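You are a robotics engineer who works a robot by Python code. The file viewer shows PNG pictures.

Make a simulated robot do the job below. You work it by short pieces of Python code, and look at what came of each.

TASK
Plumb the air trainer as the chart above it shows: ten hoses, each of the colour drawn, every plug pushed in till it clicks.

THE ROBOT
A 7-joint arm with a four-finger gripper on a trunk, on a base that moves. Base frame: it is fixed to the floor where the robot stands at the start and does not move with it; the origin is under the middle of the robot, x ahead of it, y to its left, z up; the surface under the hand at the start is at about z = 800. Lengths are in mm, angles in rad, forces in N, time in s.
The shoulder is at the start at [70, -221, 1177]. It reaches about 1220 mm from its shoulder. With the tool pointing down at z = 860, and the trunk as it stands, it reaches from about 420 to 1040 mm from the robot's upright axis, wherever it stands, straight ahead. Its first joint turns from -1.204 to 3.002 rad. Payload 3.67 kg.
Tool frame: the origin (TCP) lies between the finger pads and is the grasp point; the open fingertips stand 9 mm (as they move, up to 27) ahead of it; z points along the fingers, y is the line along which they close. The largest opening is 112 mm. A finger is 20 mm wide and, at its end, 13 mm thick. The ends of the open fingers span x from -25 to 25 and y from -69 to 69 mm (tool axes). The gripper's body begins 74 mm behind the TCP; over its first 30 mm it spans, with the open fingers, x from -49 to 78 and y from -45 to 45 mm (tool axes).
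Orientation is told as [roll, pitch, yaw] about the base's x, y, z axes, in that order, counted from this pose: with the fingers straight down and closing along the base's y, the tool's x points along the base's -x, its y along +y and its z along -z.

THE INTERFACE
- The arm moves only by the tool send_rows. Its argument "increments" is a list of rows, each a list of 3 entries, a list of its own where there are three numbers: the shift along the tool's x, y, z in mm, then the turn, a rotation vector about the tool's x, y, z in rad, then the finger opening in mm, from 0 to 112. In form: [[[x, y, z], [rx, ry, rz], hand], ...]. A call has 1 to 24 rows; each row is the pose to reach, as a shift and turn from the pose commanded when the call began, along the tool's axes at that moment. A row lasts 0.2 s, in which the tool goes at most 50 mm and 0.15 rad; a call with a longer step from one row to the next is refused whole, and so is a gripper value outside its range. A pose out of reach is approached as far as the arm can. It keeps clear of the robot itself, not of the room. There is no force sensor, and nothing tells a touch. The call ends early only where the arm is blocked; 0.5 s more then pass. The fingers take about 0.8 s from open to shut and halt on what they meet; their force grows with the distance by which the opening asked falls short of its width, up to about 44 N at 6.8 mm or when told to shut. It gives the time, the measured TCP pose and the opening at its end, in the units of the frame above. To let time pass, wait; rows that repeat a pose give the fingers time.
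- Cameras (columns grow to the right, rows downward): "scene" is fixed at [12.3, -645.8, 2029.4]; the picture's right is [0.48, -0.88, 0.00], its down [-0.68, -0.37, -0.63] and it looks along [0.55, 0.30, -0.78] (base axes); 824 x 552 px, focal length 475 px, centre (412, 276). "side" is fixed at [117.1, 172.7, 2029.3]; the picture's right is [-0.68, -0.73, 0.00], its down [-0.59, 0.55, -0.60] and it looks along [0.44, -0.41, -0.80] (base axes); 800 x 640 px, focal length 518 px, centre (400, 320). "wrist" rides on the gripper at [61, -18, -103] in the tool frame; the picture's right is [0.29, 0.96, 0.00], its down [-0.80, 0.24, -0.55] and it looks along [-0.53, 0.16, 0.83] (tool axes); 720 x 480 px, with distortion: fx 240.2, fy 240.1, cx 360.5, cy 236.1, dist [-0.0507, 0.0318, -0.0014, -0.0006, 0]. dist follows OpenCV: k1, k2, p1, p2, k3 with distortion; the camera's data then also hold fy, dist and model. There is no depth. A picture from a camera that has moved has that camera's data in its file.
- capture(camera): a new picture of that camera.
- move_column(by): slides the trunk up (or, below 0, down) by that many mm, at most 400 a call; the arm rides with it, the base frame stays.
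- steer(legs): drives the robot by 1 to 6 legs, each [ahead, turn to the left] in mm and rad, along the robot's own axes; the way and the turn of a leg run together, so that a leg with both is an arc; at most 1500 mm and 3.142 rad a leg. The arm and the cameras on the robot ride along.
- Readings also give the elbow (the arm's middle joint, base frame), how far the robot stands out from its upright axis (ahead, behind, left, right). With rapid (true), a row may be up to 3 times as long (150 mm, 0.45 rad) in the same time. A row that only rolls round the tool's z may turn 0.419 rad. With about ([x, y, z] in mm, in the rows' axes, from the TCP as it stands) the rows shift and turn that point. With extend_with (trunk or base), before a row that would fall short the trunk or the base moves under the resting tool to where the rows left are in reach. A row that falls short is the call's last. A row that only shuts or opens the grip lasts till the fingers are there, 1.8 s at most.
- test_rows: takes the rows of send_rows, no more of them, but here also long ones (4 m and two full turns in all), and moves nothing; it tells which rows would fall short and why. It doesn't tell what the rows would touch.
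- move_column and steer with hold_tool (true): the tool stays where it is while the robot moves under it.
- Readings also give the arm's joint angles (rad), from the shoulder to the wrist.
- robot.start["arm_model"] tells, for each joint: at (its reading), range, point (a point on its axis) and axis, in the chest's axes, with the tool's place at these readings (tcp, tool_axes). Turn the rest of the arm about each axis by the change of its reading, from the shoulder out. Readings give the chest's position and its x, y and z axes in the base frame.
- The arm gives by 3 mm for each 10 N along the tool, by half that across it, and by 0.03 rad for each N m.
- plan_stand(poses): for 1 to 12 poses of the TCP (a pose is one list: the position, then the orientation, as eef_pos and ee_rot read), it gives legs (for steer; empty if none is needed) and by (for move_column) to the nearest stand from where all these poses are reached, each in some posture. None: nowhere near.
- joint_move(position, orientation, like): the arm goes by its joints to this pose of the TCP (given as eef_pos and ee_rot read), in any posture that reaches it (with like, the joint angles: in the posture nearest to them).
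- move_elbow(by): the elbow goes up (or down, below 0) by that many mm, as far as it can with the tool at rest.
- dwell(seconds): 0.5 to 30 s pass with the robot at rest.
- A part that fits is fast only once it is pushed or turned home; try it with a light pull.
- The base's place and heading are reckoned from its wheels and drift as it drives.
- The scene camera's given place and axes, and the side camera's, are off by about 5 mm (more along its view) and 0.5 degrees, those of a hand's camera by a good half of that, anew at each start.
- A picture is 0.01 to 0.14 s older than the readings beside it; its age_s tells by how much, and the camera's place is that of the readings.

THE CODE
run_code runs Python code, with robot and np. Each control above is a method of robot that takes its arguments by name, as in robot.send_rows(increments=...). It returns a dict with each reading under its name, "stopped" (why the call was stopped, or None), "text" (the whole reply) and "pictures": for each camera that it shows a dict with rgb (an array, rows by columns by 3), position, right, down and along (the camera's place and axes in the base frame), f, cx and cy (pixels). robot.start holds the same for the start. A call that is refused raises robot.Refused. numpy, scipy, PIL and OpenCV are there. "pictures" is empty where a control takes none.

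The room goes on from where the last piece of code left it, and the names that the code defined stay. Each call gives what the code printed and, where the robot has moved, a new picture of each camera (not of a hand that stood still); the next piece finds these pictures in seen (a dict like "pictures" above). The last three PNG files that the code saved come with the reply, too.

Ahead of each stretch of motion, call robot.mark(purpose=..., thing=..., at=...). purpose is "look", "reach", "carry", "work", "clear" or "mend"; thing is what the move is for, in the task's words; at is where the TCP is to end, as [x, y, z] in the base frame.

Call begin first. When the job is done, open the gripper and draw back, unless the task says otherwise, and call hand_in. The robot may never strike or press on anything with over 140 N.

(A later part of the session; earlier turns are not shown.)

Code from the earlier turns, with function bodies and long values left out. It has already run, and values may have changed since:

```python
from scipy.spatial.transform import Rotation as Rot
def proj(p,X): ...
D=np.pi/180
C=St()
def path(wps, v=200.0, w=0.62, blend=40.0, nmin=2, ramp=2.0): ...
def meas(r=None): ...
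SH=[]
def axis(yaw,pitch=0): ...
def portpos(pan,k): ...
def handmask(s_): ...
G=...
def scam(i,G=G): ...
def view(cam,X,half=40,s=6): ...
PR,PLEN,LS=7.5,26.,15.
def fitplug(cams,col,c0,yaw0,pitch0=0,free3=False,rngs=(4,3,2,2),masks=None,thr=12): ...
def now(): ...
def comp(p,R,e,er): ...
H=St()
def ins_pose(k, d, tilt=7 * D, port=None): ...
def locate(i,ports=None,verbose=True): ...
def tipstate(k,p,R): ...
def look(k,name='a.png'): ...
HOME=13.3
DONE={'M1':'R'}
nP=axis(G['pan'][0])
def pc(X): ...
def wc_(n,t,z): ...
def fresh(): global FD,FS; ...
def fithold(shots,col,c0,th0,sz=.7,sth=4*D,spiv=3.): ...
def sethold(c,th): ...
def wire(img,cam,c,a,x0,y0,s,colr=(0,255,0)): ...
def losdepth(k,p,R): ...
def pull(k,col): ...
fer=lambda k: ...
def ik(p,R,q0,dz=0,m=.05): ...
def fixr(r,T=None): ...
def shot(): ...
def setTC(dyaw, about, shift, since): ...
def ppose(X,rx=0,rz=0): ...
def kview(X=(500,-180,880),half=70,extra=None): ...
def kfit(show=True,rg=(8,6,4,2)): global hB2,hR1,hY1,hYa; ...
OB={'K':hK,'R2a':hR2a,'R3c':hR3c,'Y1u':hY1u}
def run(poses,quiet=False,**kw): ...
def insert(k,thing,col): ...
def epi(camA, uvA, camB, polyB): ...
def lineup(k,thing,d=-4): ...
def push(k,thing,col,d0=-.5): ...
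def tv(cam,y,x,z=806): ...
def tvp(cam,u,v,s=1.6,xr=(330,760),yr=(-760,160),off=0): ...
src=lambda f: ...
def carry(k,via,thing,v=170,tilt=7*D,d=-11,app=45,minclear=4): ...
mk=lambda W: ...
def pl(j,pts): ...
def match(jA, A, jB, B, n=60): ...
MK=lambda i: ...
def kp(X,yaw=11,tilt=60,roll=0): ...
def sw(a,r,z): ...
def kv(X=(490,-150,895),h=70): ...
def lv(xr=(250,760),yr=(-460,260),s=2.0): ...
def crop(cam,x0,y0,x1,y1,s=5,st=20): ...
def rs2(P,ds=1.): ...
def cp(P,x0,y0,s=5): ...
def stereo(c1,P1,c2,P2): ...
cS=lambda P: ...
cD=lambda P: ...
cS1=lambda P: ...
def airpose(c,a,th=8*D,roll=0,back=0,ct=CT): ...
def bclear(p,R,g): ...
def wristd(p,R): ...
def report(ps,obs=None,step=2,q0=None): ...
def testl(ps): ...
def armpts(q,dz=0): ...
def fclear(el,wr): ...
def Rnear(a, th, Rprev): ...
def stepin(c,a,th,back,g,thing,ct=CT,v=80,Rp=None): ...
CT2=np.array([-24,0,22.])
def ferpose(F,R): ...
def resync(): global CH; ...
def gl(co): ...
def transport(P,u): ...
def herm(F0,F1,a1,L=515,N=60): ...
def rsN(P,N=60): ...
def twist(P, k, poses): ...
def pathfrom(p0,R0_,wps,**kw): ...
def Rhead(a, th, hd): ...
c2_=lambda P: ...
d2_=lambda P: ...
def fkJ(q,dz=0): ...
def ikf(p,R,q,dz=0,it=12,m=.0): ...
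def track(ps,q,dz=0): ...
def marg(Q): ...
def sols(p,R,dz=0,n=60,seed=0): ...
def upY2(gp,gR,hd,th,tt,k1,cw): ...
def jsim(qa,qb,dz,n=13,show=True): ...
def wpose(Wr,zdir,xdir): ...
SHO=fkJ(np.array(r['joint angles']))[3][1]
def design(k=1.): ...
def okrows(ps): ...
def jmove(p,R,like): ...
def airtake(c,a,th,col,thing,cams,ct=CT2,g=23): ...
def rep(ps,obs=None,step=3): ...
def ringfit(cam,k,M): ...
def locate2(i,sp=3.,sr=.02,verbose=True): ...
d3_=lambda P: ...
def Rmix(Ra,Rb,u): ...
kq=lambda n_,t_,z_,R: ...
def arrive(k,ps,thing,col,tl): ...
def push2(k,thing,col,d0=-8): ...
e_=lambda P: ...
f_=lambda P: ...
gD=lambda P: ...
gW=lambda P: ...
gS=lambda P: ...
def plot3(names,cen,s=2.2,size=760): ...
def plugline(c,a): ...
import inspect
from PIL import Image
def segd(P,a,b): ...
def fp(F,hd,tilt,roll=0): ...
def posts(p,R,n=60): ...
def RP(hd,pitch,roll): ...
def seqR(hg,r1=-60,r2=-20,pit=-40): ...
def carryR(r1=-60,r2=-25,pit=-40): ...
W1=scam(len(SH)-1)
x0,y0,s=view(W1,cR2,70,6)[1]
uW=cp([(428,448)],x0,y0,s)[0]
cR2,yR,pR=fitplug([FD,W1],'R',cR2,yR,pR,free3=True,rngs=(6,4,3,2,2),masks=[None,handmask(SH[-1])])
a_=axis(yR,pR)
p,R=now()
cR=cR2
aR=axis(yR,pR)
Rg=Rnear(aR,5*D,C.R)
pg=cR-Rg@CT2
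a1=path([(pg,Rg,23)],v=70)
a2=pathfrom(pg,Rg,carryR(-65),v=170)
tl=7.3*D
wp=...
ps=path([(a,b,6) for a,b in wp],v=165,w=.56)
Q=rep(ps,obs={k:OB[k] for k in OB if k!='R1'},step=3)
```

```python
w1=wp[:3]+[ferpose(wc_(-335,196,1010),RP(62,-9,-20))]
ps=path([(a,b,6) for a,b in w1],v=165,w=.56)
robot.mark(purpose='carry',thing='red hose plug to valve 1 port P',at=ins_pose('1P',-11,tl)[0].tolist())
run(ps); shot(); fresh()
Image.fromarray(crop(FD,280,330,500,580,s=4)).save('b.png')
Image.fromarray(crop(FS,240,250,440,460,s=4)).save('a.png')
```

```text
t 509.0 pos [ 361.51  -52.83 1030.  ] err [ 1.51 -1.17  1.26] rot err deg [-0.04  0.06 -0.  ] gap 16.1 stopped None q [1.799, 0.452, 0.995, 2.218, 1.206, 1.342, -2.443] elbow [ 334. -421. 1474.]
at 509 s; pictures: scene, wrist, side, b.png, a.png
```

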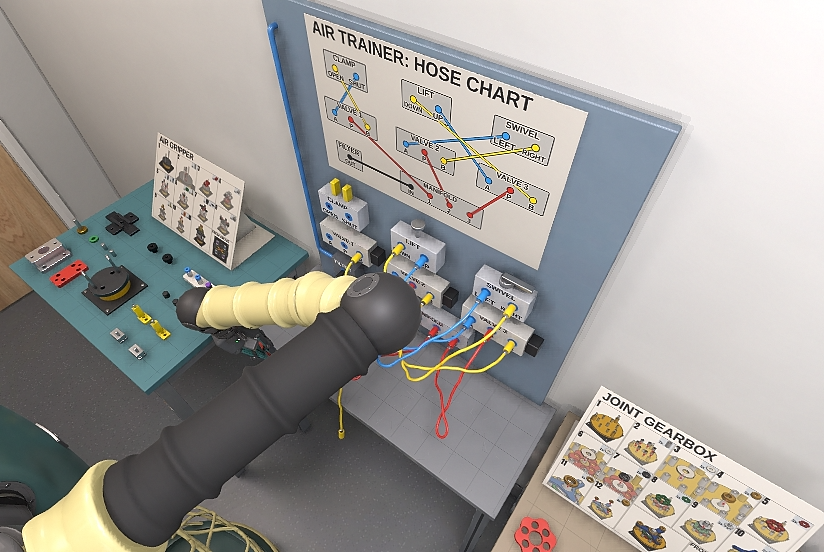

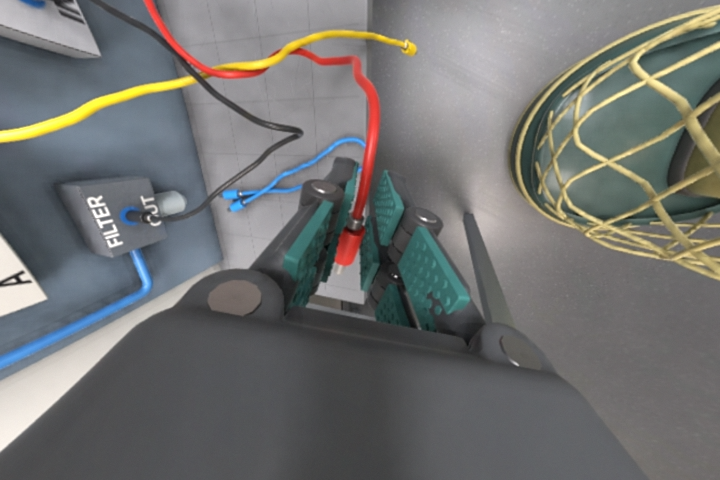

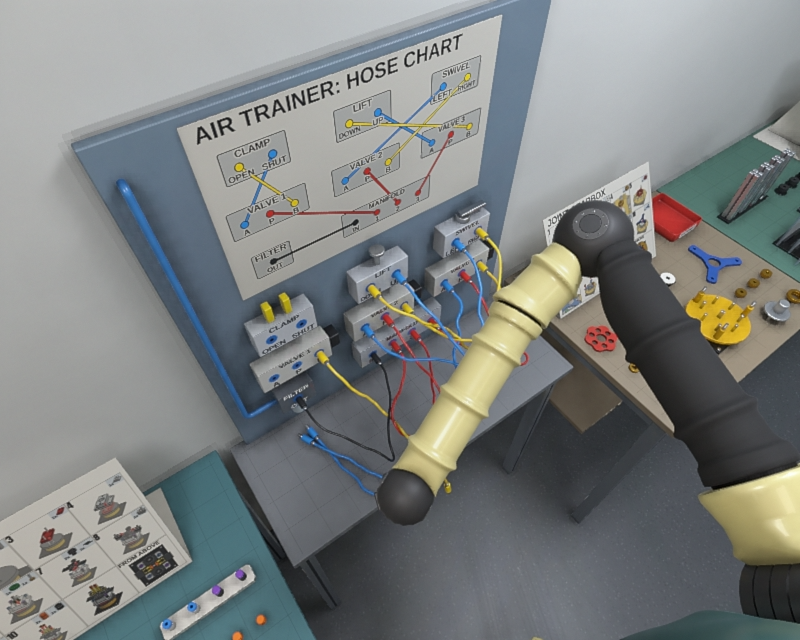

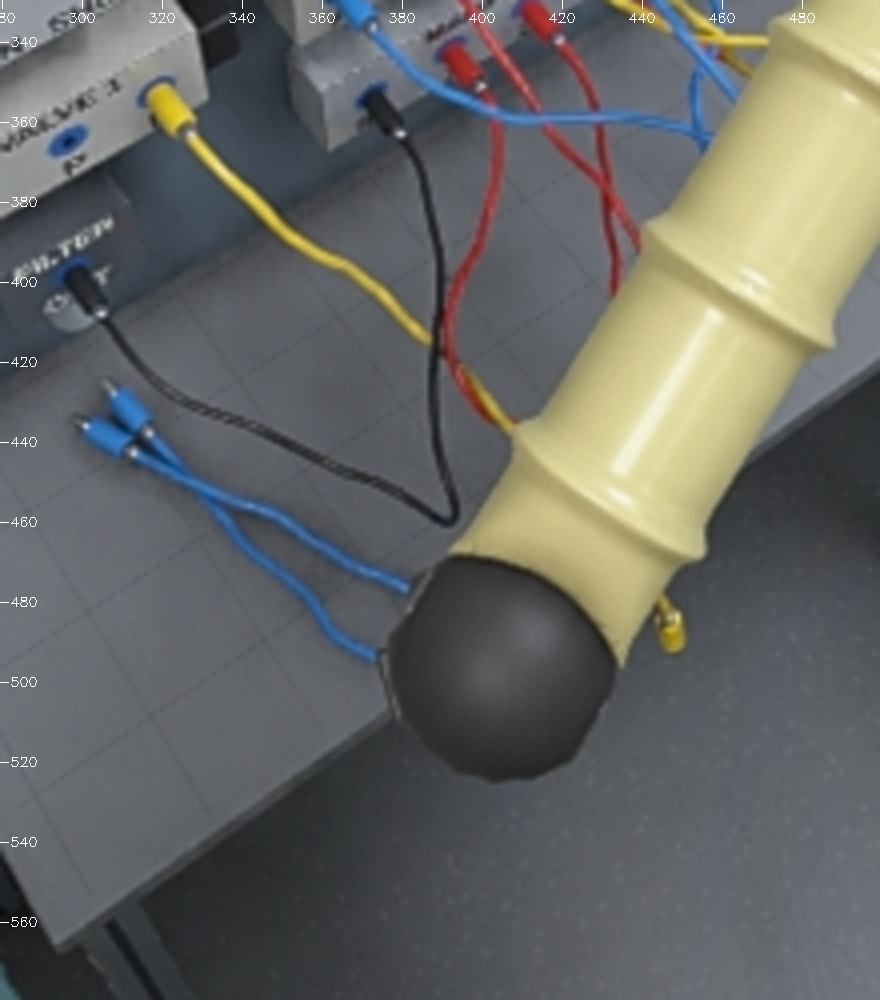

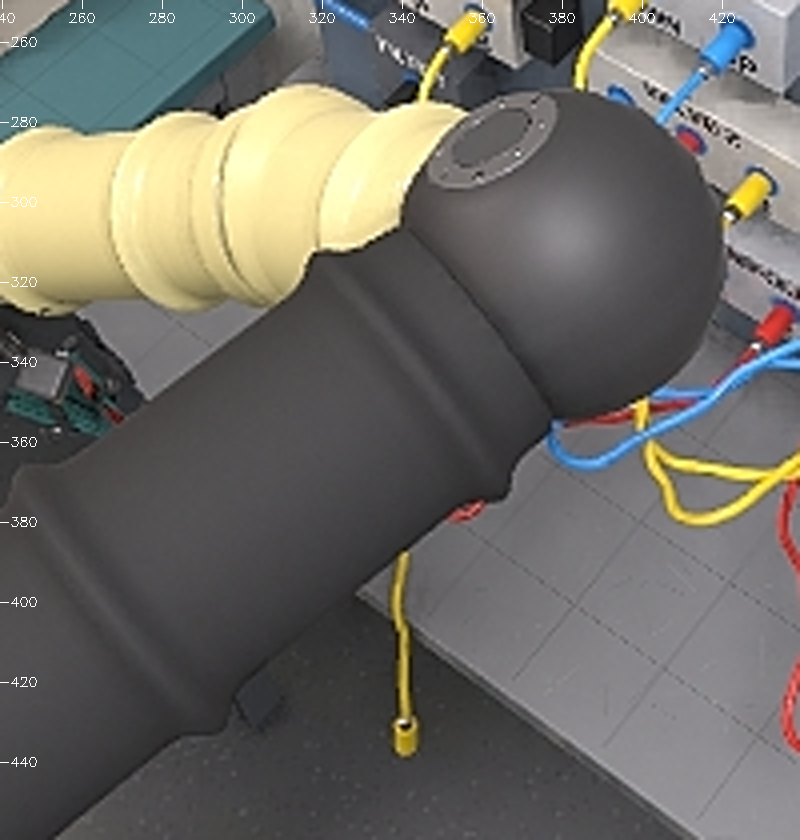

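```python
W2=scam(len(SH)-1)
Image.fromarray(crop(W2,130,0,440,200,s=5)).save('a.png')
```

```text
at 509 s; pictures: a.png
```

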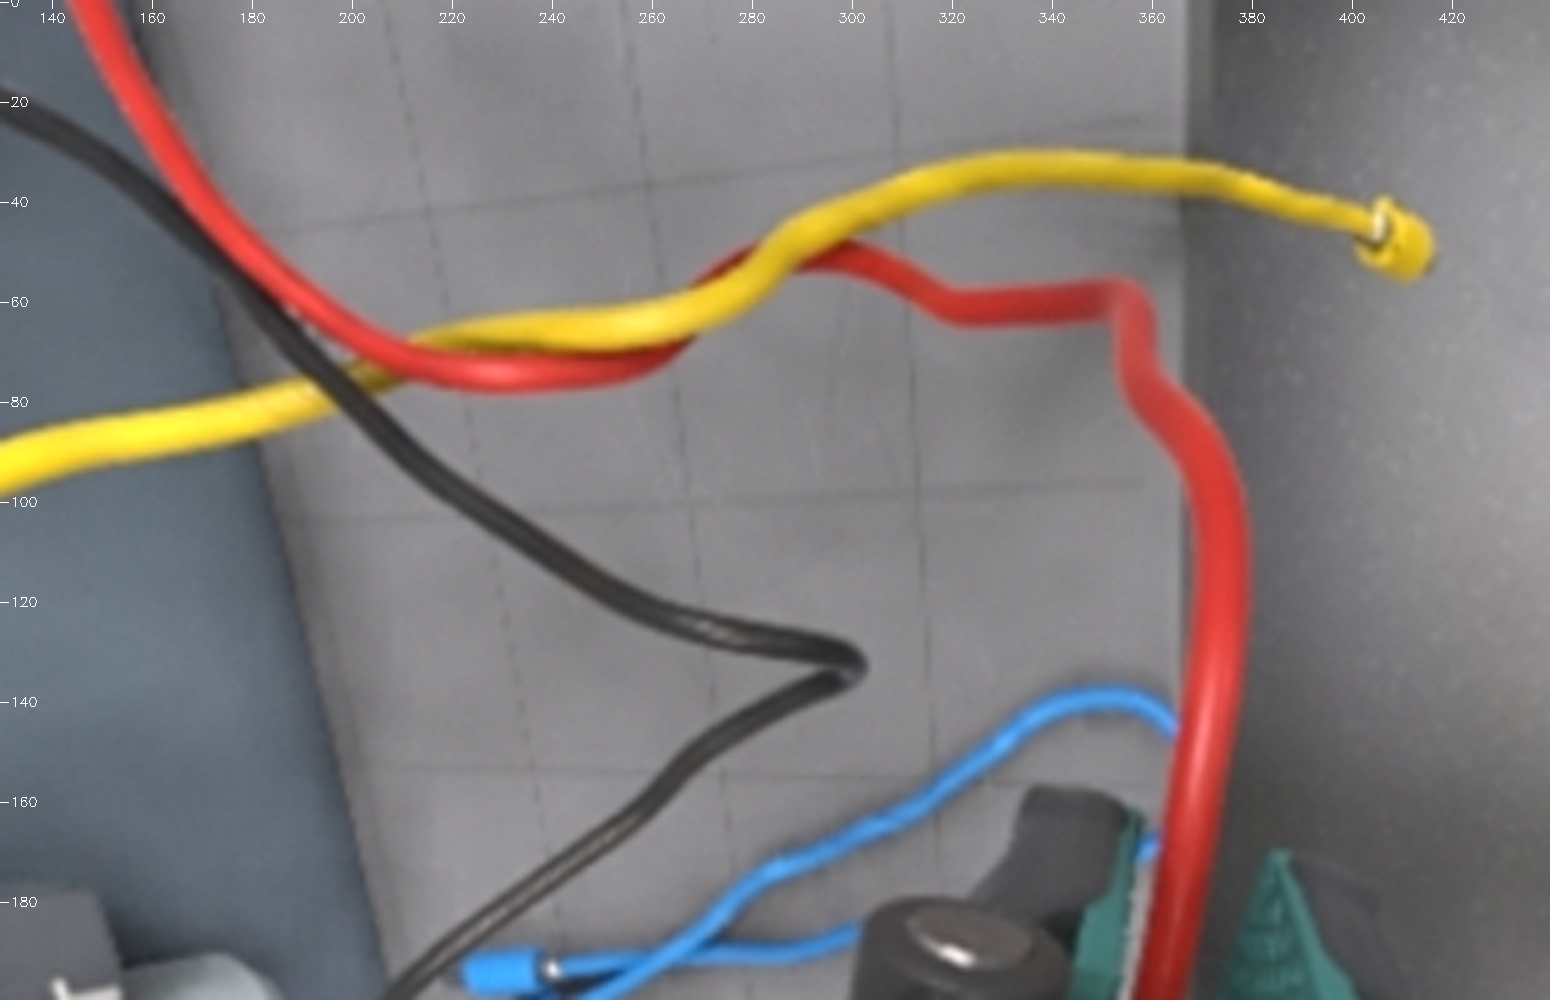

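```python
wp=[ferpose(wc_(-338,290,1125),RP(48,8,-8)),ferpose(wc_(-235,268,1128),RP(16,4,0)),ferpose(wc_(-140,232,1086),RP(-6,2,0)),ins_pose('1P',-45,tl),ins_pose('1P',-11,tl)]
ps=path([(a,b,6) for a,b in wp],v=160,w=.56)
print(max(round(np.linalg.norm(P[0]+P[1]@(H.c-H.a*21)-fer('M1'))) for P in ps))
Q=rep(ps,obs={k:OB[k] for k in OB if k!='R1'},step=4); assert okrows(ps)
ft=arrive('1P',ps,'red hose plug to valve 1 port P','R',tl)
```

```text
454
[ 361.  -44. 1039.] [ 1.81  0.46  1.02  2.23  1.23  1.34 -2.42] 0.0 [ 333. -427. 1473.] (131.6, 'tip', 'K') (217.2, 'tip', 'bench')
[ 372.   27. 1132.] [ 1.84  0.51  1.22  2.22  1.36  1.24 -2.24] 0.0 [ 320. -445. 1490.] (223.1, 'tip', 'K') (309.5, 'tip', 'bench')
[ 443.   13. 1146.] [ 1.82  0.53  1.26  2.04  1.5   1.26 -2.05] 0.0 [ 317. -456. 1481.] (194.6, 'tip', 'Y1') (315.8, 'tip', 'bench')
[ 540.  -32. 1114.] [ 1.76  0.53  1.24  1.81  1.55  1.27 -1.85] 0.0 [ 322. -457. 1455.] (88.6, 'tip', 'Y1') (285.1, 'tip', 'bench')
[ 638.  -54. 1091.] [ 1.71  0.47  1.24  1.54  1.58  1.26 -1.95] 0.0 [ 338. -429. 1431.] (35.2, 'tip', 'Y1') (262.0, 'tip', 'bench')
rows 17 margin 0.28 max step 0.08 panel (31.0, 'bulge', 'top', 16) hose (35.2, 'tip', 'Y1', 16) bench (217.2, 'tip', 'bench')
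every row is in reach
t 512.7 pos [ 639.41  -52.22 1089.2 ] err [ 1.64  1.3  -1.42] rot err deg [ 0.05 -0.04  0.23] gap 16.1 stopped None q [1.705, 0.463, 1.229, 1.527, 1.585, 1.244, -1.955] elbow [ 339. -422. 1439.]
locate [-0.   -0.14 -0.08] [ 0.01 -0.   -0.02] bias 0.01 [('1P', 12), ('2A', 20), ('IN', 17), ('M1', 18)] rms 0.15
tip vs 1P depth -8.8 left 1.7 up -0.6 | axis left 0.1 up 2.2 deg
in hand [-25.11  21.67] angle 6.2 [ 0.26 -0.41  0.08  0.02  0.34 -0.03]
at 513 s; pictures: scene, wrist, side, a.png
```

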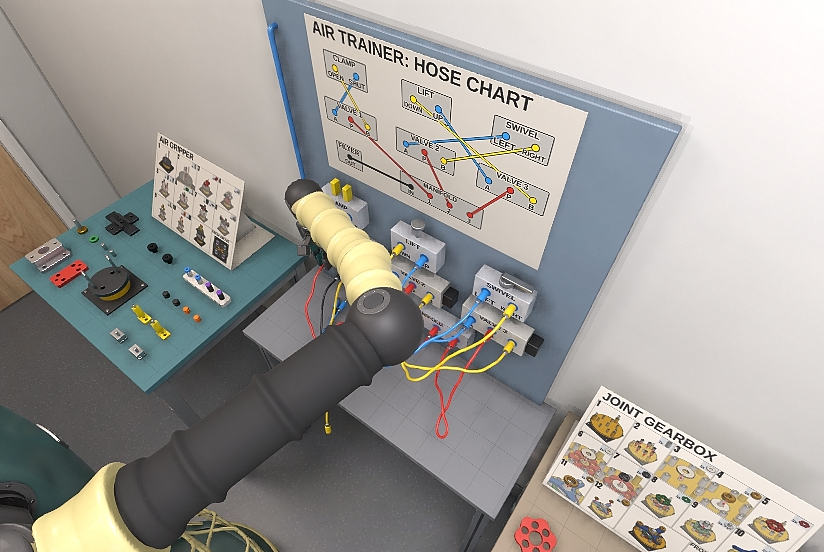

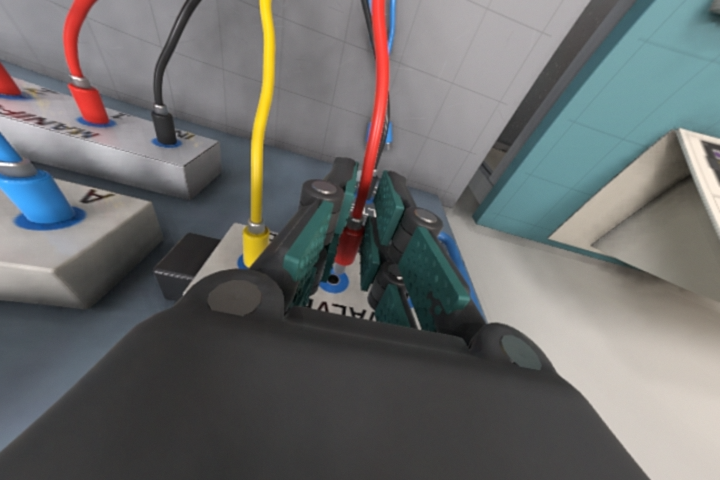

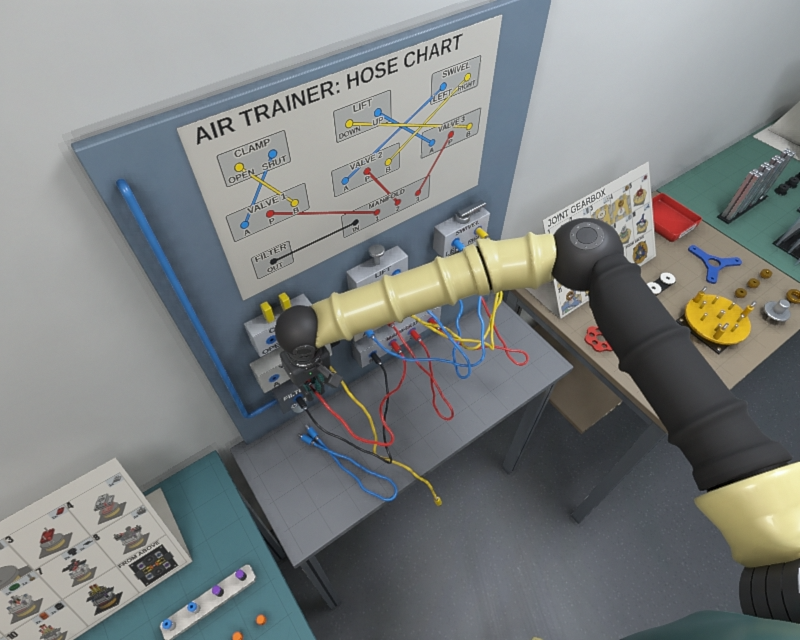

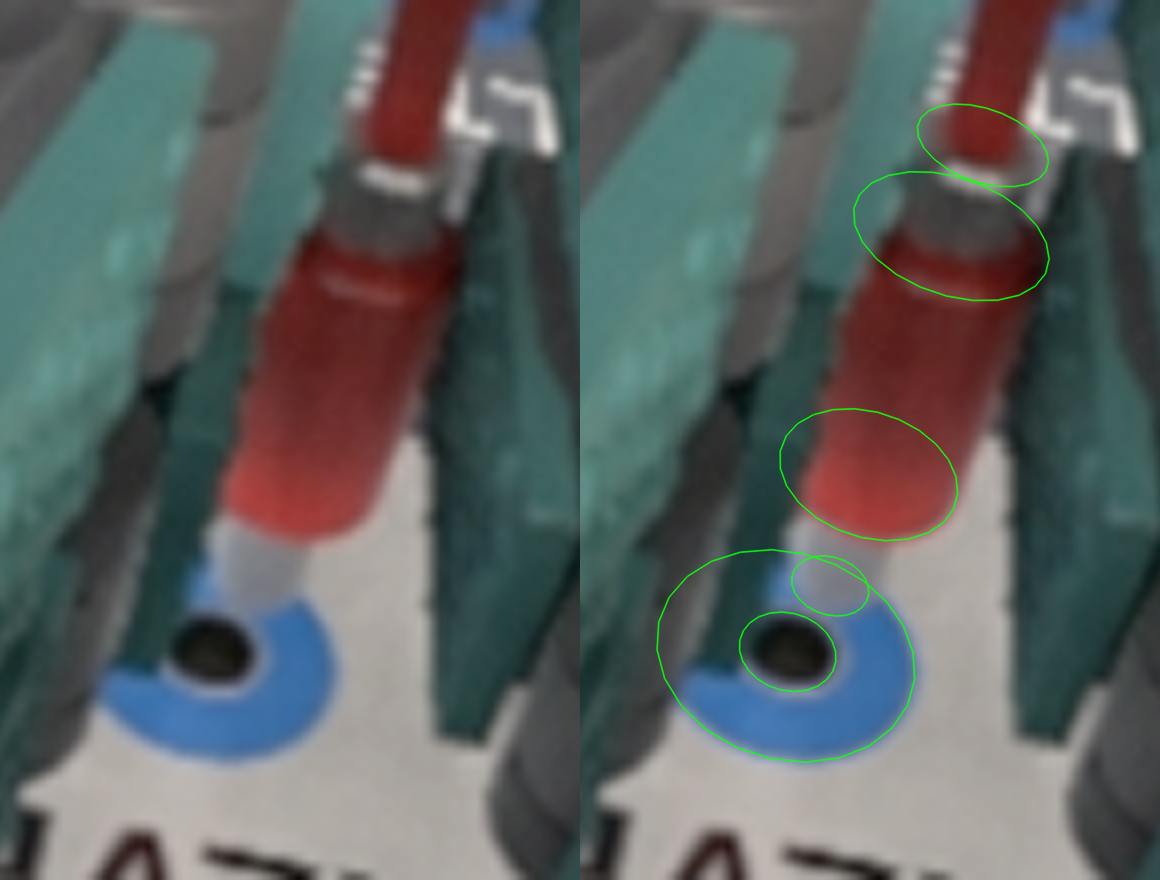

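```python
sethold(*ft); H.tilt=7.4*D
lineup('1P','red hose plug to valve 1 port P',-4)
```

```text
locate [ 0.1  -0.22 -0.21] [ 0.03  0.   -0.07] bias 0.02 [('1P', 15), ('2A', 21), ('IN', 17), ('M1', 16)] rms 0.23
tip vs 1P depth -3.8 left -0.9 up -0.0 | axis left 0.0 up 1.0 deg
at 514 s; pictures: scene, wrist, side, a.png
```

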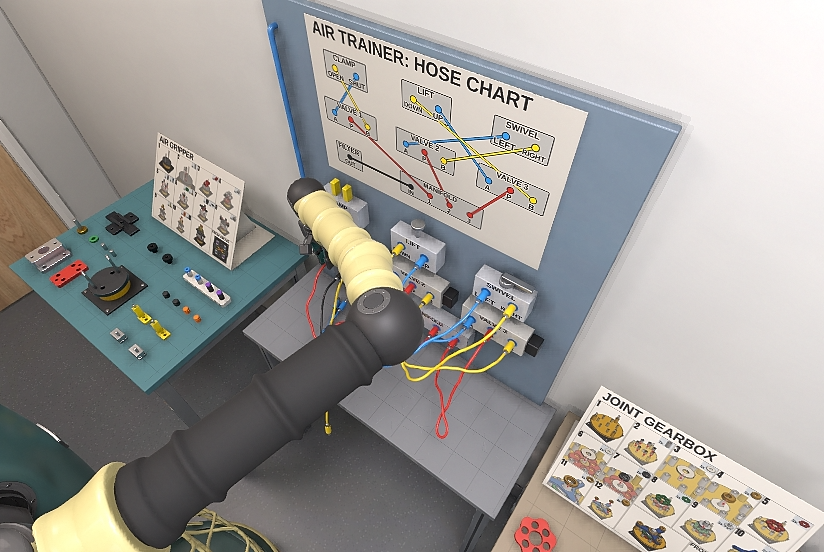

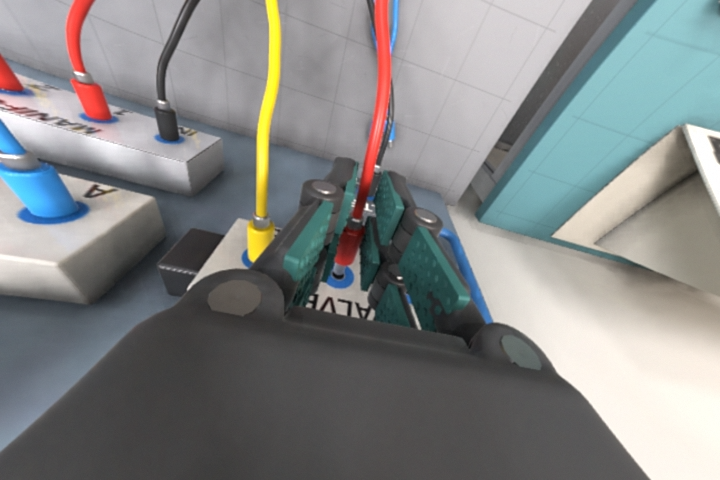

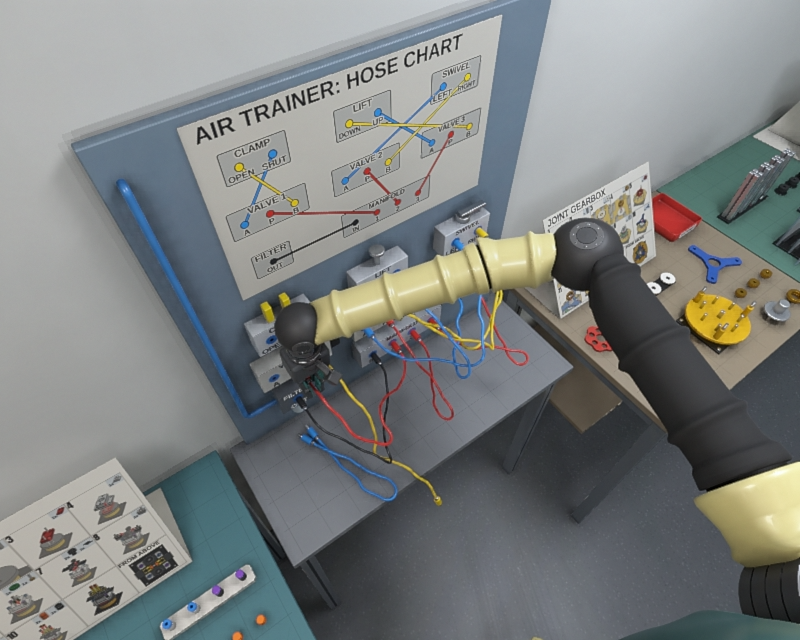

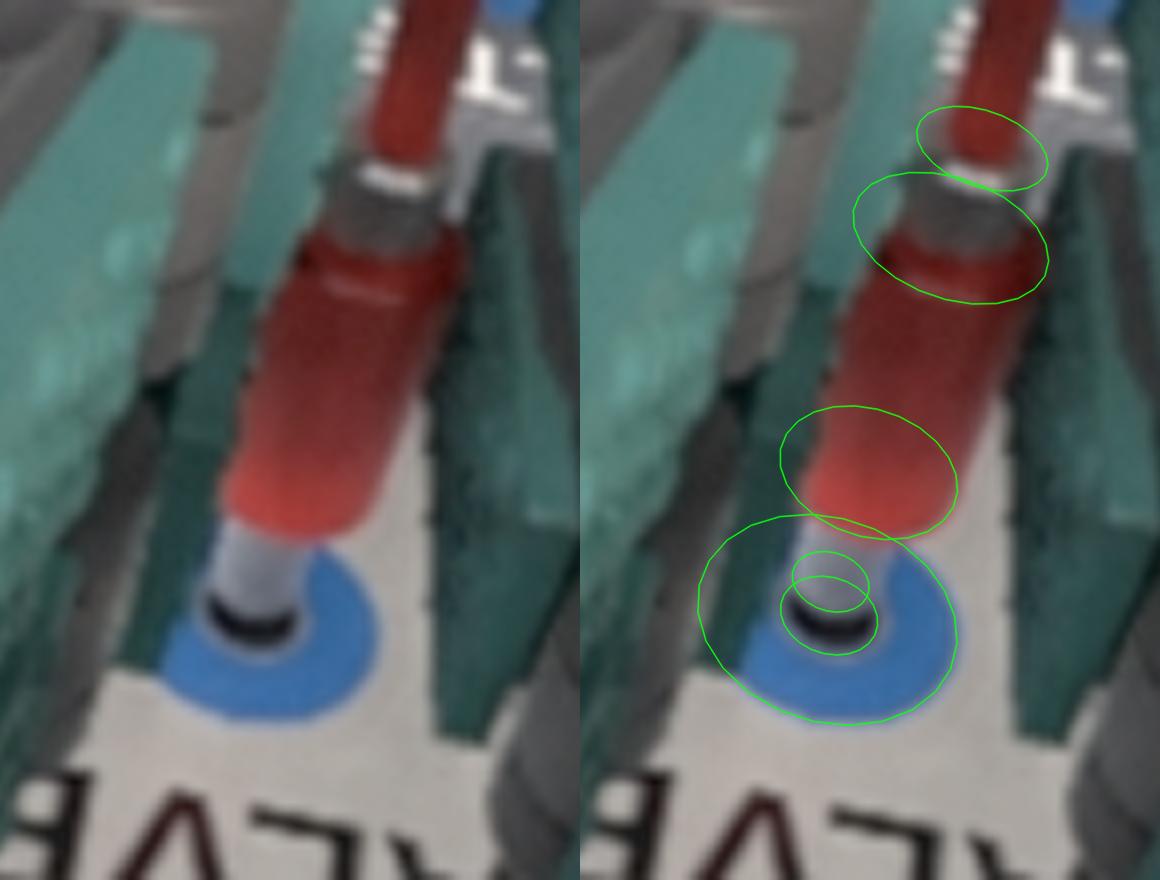

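```python
print(H.e, now()[0]-C.p)
push2('1P','red hose plug in valve 1 port P','R',d0=-.5)
```

```text
[ 2.42  0.3  -0.49] [ 2.32  0.52 -0.28]
tip vs 1P depth 6.9 left 0.1 up 0.1 | axis left 0.0 up 0.8 deg
los 6.992161172816448
tip vs 1P depth 13.7 left -0.3 up -0.1 | axis left -0.0 up 0.9 deg
tip vs 1P depth 12.4 left 0.1 up 0.4 | axis left 0.2 up 1.7 deg
CAME OUT 13.65 12.38 los 13.57 12.79 gap 16.1
at 516 s; pictures: scene, wrist, side, a.png
```

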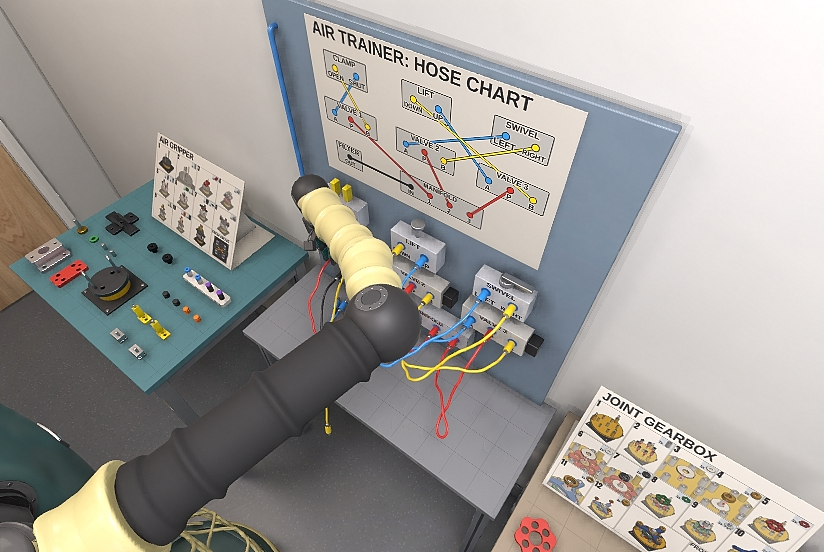

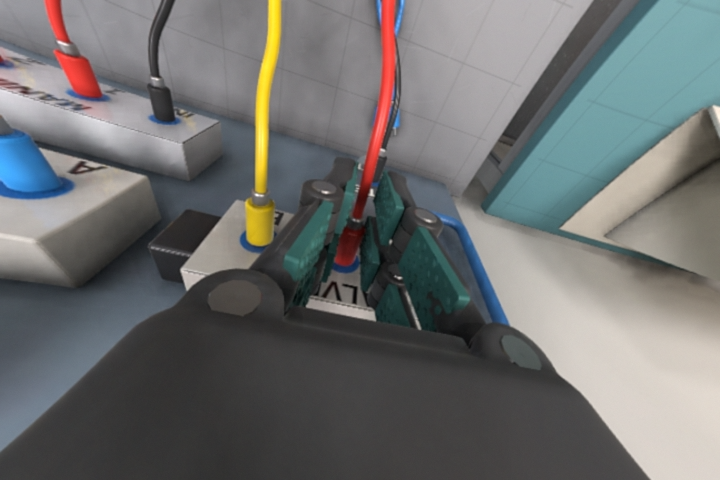

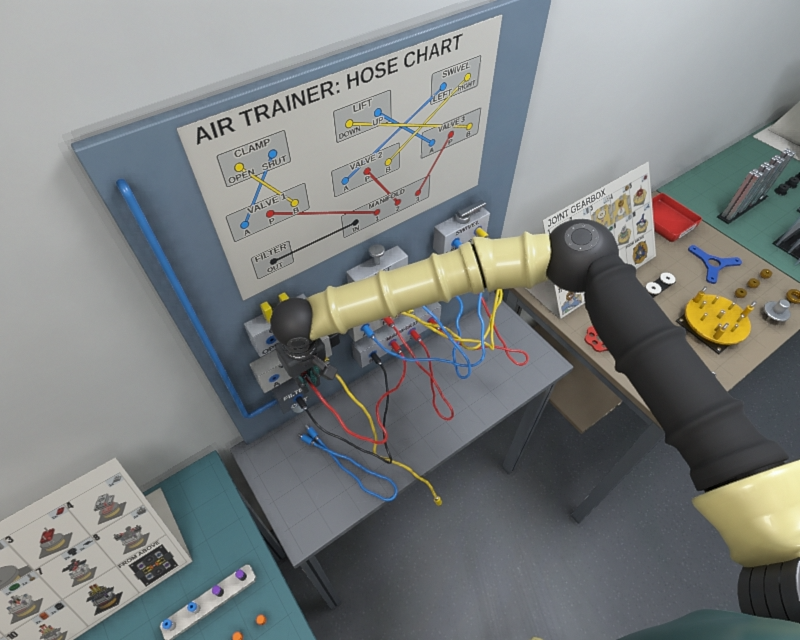

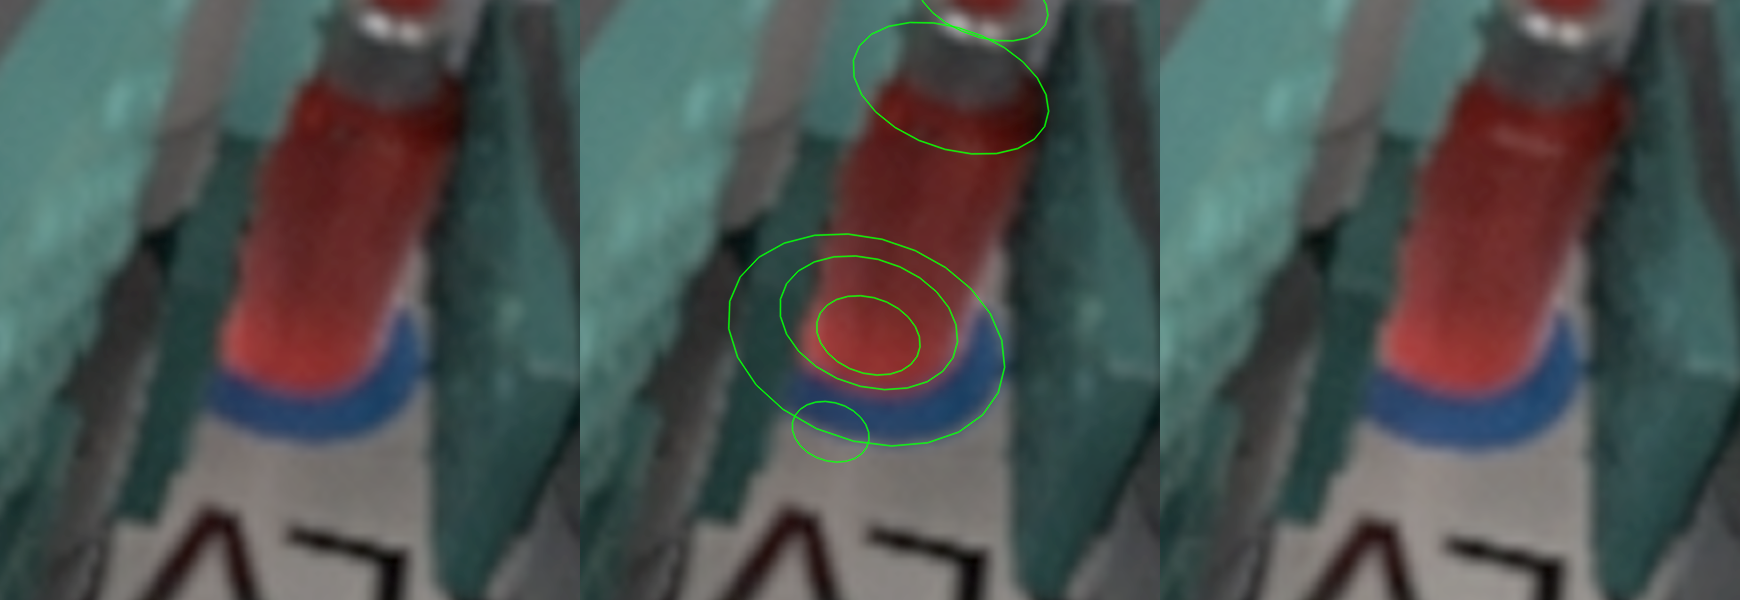

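```python
import dis
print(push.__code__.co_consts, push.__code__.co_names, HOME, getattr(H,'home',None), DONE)
def cmddepth(k,p,R):
    tip=p+R@(H.c+H.a*(PLEN/2+LS)); return (tip-portpos(G['pan'],k))@nP
for i in range(len(SH)-4,len(SH)):
    s=SH[i]; pm,Rm=meas(s['r']); print(i,'cmd+e',round(cmddepth('1P',s['cp']+H.e,Rot.from_rotvec(H.er).as_matrix()@s['cR']),2),'meas',round(cmddepth('1P',pm,Rm),2),'rot',(Rot.from_matrix(Rm@s['cR'].T).as_rotvec()/D).round(2))
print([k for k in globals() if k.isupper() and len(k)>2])
```

```text
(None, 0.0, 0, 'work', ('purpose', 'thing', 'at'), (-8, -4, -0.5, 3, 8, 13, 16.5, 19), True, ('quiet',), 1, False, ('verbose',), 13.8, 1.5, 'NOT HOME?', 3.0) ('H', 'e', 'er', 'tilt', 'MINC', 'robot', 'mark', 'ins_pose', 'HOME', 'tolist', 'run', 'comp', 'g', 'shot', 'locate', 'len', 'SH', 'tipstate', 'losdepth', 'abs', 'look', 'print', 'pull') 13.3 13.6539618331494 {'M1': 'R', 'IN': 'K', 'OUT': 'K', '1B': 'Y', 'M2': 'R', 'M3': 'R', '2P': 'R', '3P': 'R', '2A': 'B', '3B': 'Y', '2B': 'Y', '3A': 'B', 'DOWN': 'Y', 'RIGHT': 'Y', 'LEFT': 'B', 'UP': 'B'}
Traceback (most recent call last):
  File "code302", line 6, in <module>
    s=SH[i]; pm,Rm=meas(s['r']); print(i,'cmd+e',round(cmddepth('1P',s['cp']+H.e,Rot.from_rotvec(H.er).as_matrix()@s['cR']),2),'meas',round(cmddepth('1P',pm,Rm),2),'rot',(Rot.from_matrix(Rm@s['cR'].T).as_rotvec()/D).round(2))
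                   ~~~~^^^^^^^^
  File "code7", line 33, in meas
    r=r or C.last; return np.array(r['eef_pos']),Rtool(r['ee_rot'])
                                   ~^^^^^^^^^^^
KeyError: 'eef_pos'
at 516 s; pictures: none, as the robot has not moved
```

```python
for i in range(len(SH)-4,len(SH)):
    s=SH[i]; pm,Rm=meas(s['last']); print(i,'cmd+e',round(cmddepth('1P',s['cp']+H.e,Rot.from_rotvec(H.er).as_matrix()@s['cR']),2),'meas',round(cmddepth('1P',pm,Rm),2),'rot',(Rot.from_matrix(Rm@s['cR'].T).as_rotvec()/D).round(2))
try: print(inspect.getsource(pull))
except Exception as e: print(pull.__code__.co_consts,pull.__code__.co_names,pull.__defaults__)
# earlier pull tests: commanded and measured depth
for k in DONE:
    for i,s in enumerate(SH[:-4]):
        if s['g']>10: continue
        pm,Rm=meas(s['last']); tip=pm+Rm@(np.array([-24,0,22.])+H.a*(PLEN/2+LS)); d=tip-portpos(G['pan'],k)
        if np.linalg.norm(d-nP*13)<7:
            tc=s['cp']+s['cR']@(np.array([-24,0,22.])+H.a*(PLEN/2+LS))-portpos(G['pan'],k)
            print(k,i,'cmd %.1f meas %.1f'%(tc@nP,d@nP),end=' | ')
    print()
```

```text
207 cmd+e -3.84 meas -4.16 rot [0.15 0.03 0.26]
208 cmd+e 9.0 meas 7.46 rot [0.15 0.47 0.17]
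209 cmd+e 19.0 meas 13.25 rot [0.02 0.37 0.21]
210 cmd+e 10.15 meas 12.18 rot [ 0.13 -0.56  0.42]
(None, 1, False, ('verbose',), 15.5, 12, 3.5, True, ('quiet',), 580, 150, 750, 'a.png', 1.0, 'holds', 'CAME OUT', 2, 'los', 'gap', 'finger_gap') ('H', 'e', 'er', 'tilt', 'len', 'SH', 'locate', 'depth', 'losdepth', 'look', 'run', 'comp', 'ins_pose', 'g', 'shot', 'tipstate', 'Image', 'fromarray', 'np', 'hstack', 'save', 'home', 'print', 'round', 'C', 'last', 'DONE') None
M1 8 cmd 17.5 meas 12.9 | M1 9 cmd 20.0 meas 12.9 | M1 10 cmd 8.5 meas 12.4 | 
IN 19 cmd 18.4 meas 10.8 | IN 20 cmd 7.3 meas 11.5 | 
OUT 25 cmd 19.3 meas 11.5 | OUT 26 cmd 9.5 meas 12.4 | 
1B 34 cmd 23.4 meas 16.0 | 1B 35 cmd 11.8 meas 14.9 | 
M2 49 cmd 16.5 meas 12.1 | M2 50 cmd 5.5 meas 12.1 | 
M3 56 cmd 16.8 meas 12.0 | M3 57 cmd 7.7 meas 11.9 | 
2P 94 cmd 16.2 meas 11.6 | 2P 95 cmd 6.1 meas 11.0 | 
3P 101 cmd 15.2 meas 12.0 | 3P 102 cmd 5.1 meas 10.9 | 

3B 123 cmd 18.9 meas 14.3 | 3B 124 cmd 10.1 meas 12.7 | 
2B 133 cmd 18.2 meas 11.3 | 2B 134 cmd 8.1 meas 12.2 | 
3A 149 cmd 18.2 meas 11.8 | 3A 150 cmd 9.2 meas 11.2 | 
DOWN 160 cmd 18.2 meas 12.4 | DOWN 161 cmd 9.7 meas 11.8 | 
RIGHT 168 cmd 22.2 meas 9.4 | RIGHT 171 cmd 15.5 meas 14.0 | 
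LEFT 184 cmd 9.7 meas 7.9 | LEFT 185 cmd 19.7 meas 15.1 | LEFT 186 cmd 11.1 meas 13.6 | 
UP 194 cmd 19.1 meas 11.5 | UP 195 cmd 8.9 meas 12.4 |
at 516 s; pictures: none, as the robot has not moved
```

```python
robot.mark(purpose='work',thing='red hose plug in valve 1 port P: light pull',at=ins_pose('1P',12.5,H.tilt)[0].tolist())
run([(*comp(*ins_pose('1P',7,H.tilt),H.e,H.er),H.g)],quiet=True); shot(); i=len(SH)-1; p,R=locate(i,verbose=False); tipstate('1P',p,R); print('los',losdepth('1P',p,R)); look('1P')
print(fithold([i],'R',H.c.copy(),H.th,sz=.7,sth=3*D))
```

```text
tip vs 1P depth 6.8 left -0.1 up -0.0 | axis left 0.3 up 1.4 deg
los 6.734733308698298
in hand [-25.32  21.55] angle 5.7 [ 0.56 -0.6  -0.   -0.09 -0.18 -0.07]
(array([-25.32,   0.  ,  21.55]), np.float64(0.0993407715692391))
at 517 s; pictures: scene, wrist, side, a.png
```

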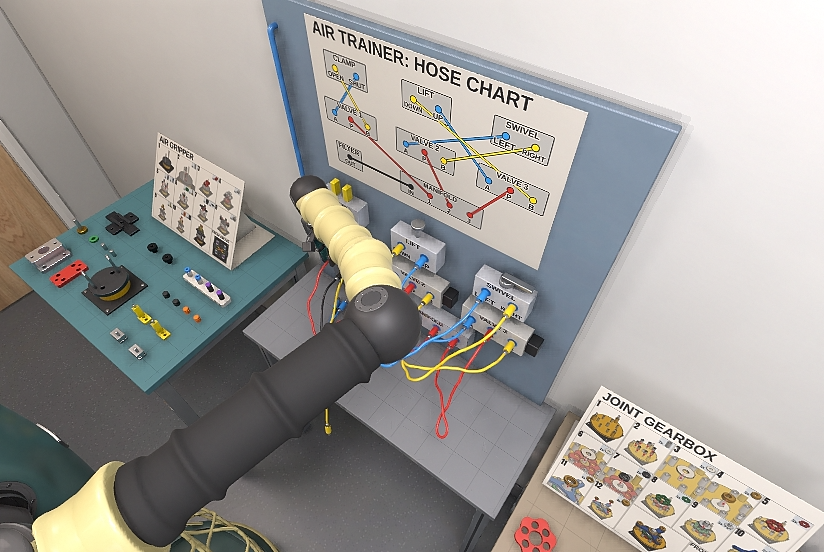

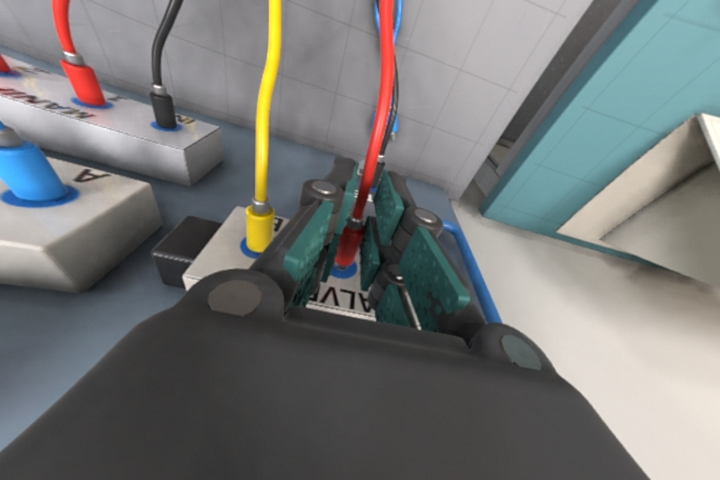

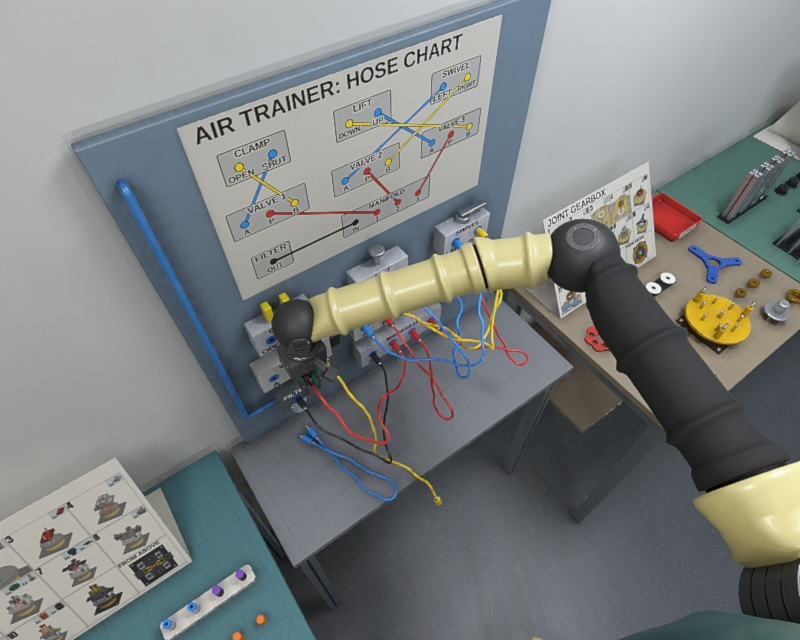

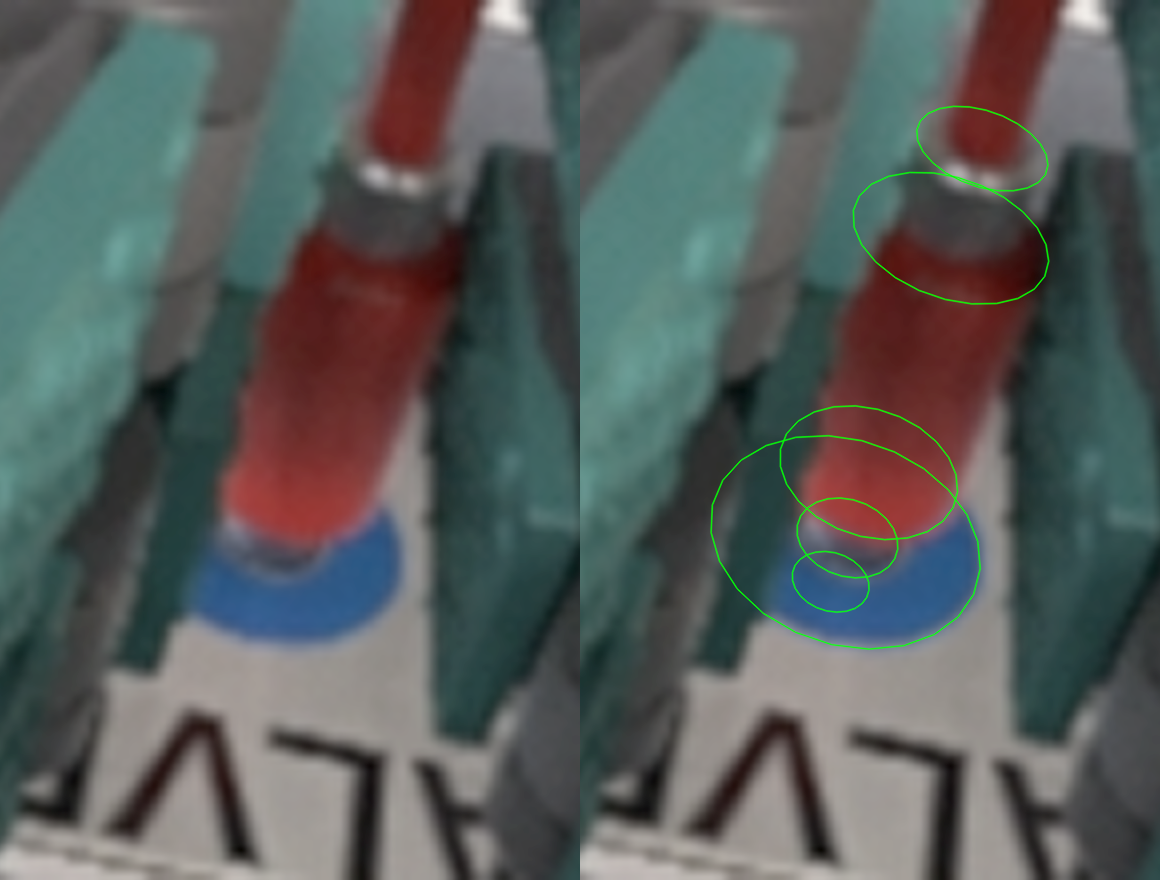

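```python
robot.mark(purpose='mend',thing='red hose plug in valve 1 port P',at=ins_pose('1P',-6,H.tilt)[0].tolist())
run([(*comp(*ins_pose('1P',d,H.tilt),H.e,H.er),H.g) for d in (3,-2,-6)],quiet=True); shot(); i=len(SH)-1; p,R=locate(i); tipstate('1P',p,R); look('1P')
ft=fithold([i],'R',H.c.copy(),H.th,sz=.7,sth=3*D); print(p-C.p,H.e)
```

```text
locate [ 0.26 -0.27 -0.62] [ 0.03  0.02 -0.09] bias 0.03 [('1P', 16), ('2A', 21), ('IN', 17), ('M1', 17)] rms 0.26
tip vs 1P depth -8.1 left -2.0 up 0.8 | axis left -0.1 up 1.4 deg
in hand [-25.12  21.72] angle 6.6 [ 0.05 -0.1   0.03  0.01  0.14 -0.  ]
[ 0.04 -1.26  0.13] [ 2.42  0.3  -0.49]
at 518 s; pictures: scene, wrist, side, a.png
```

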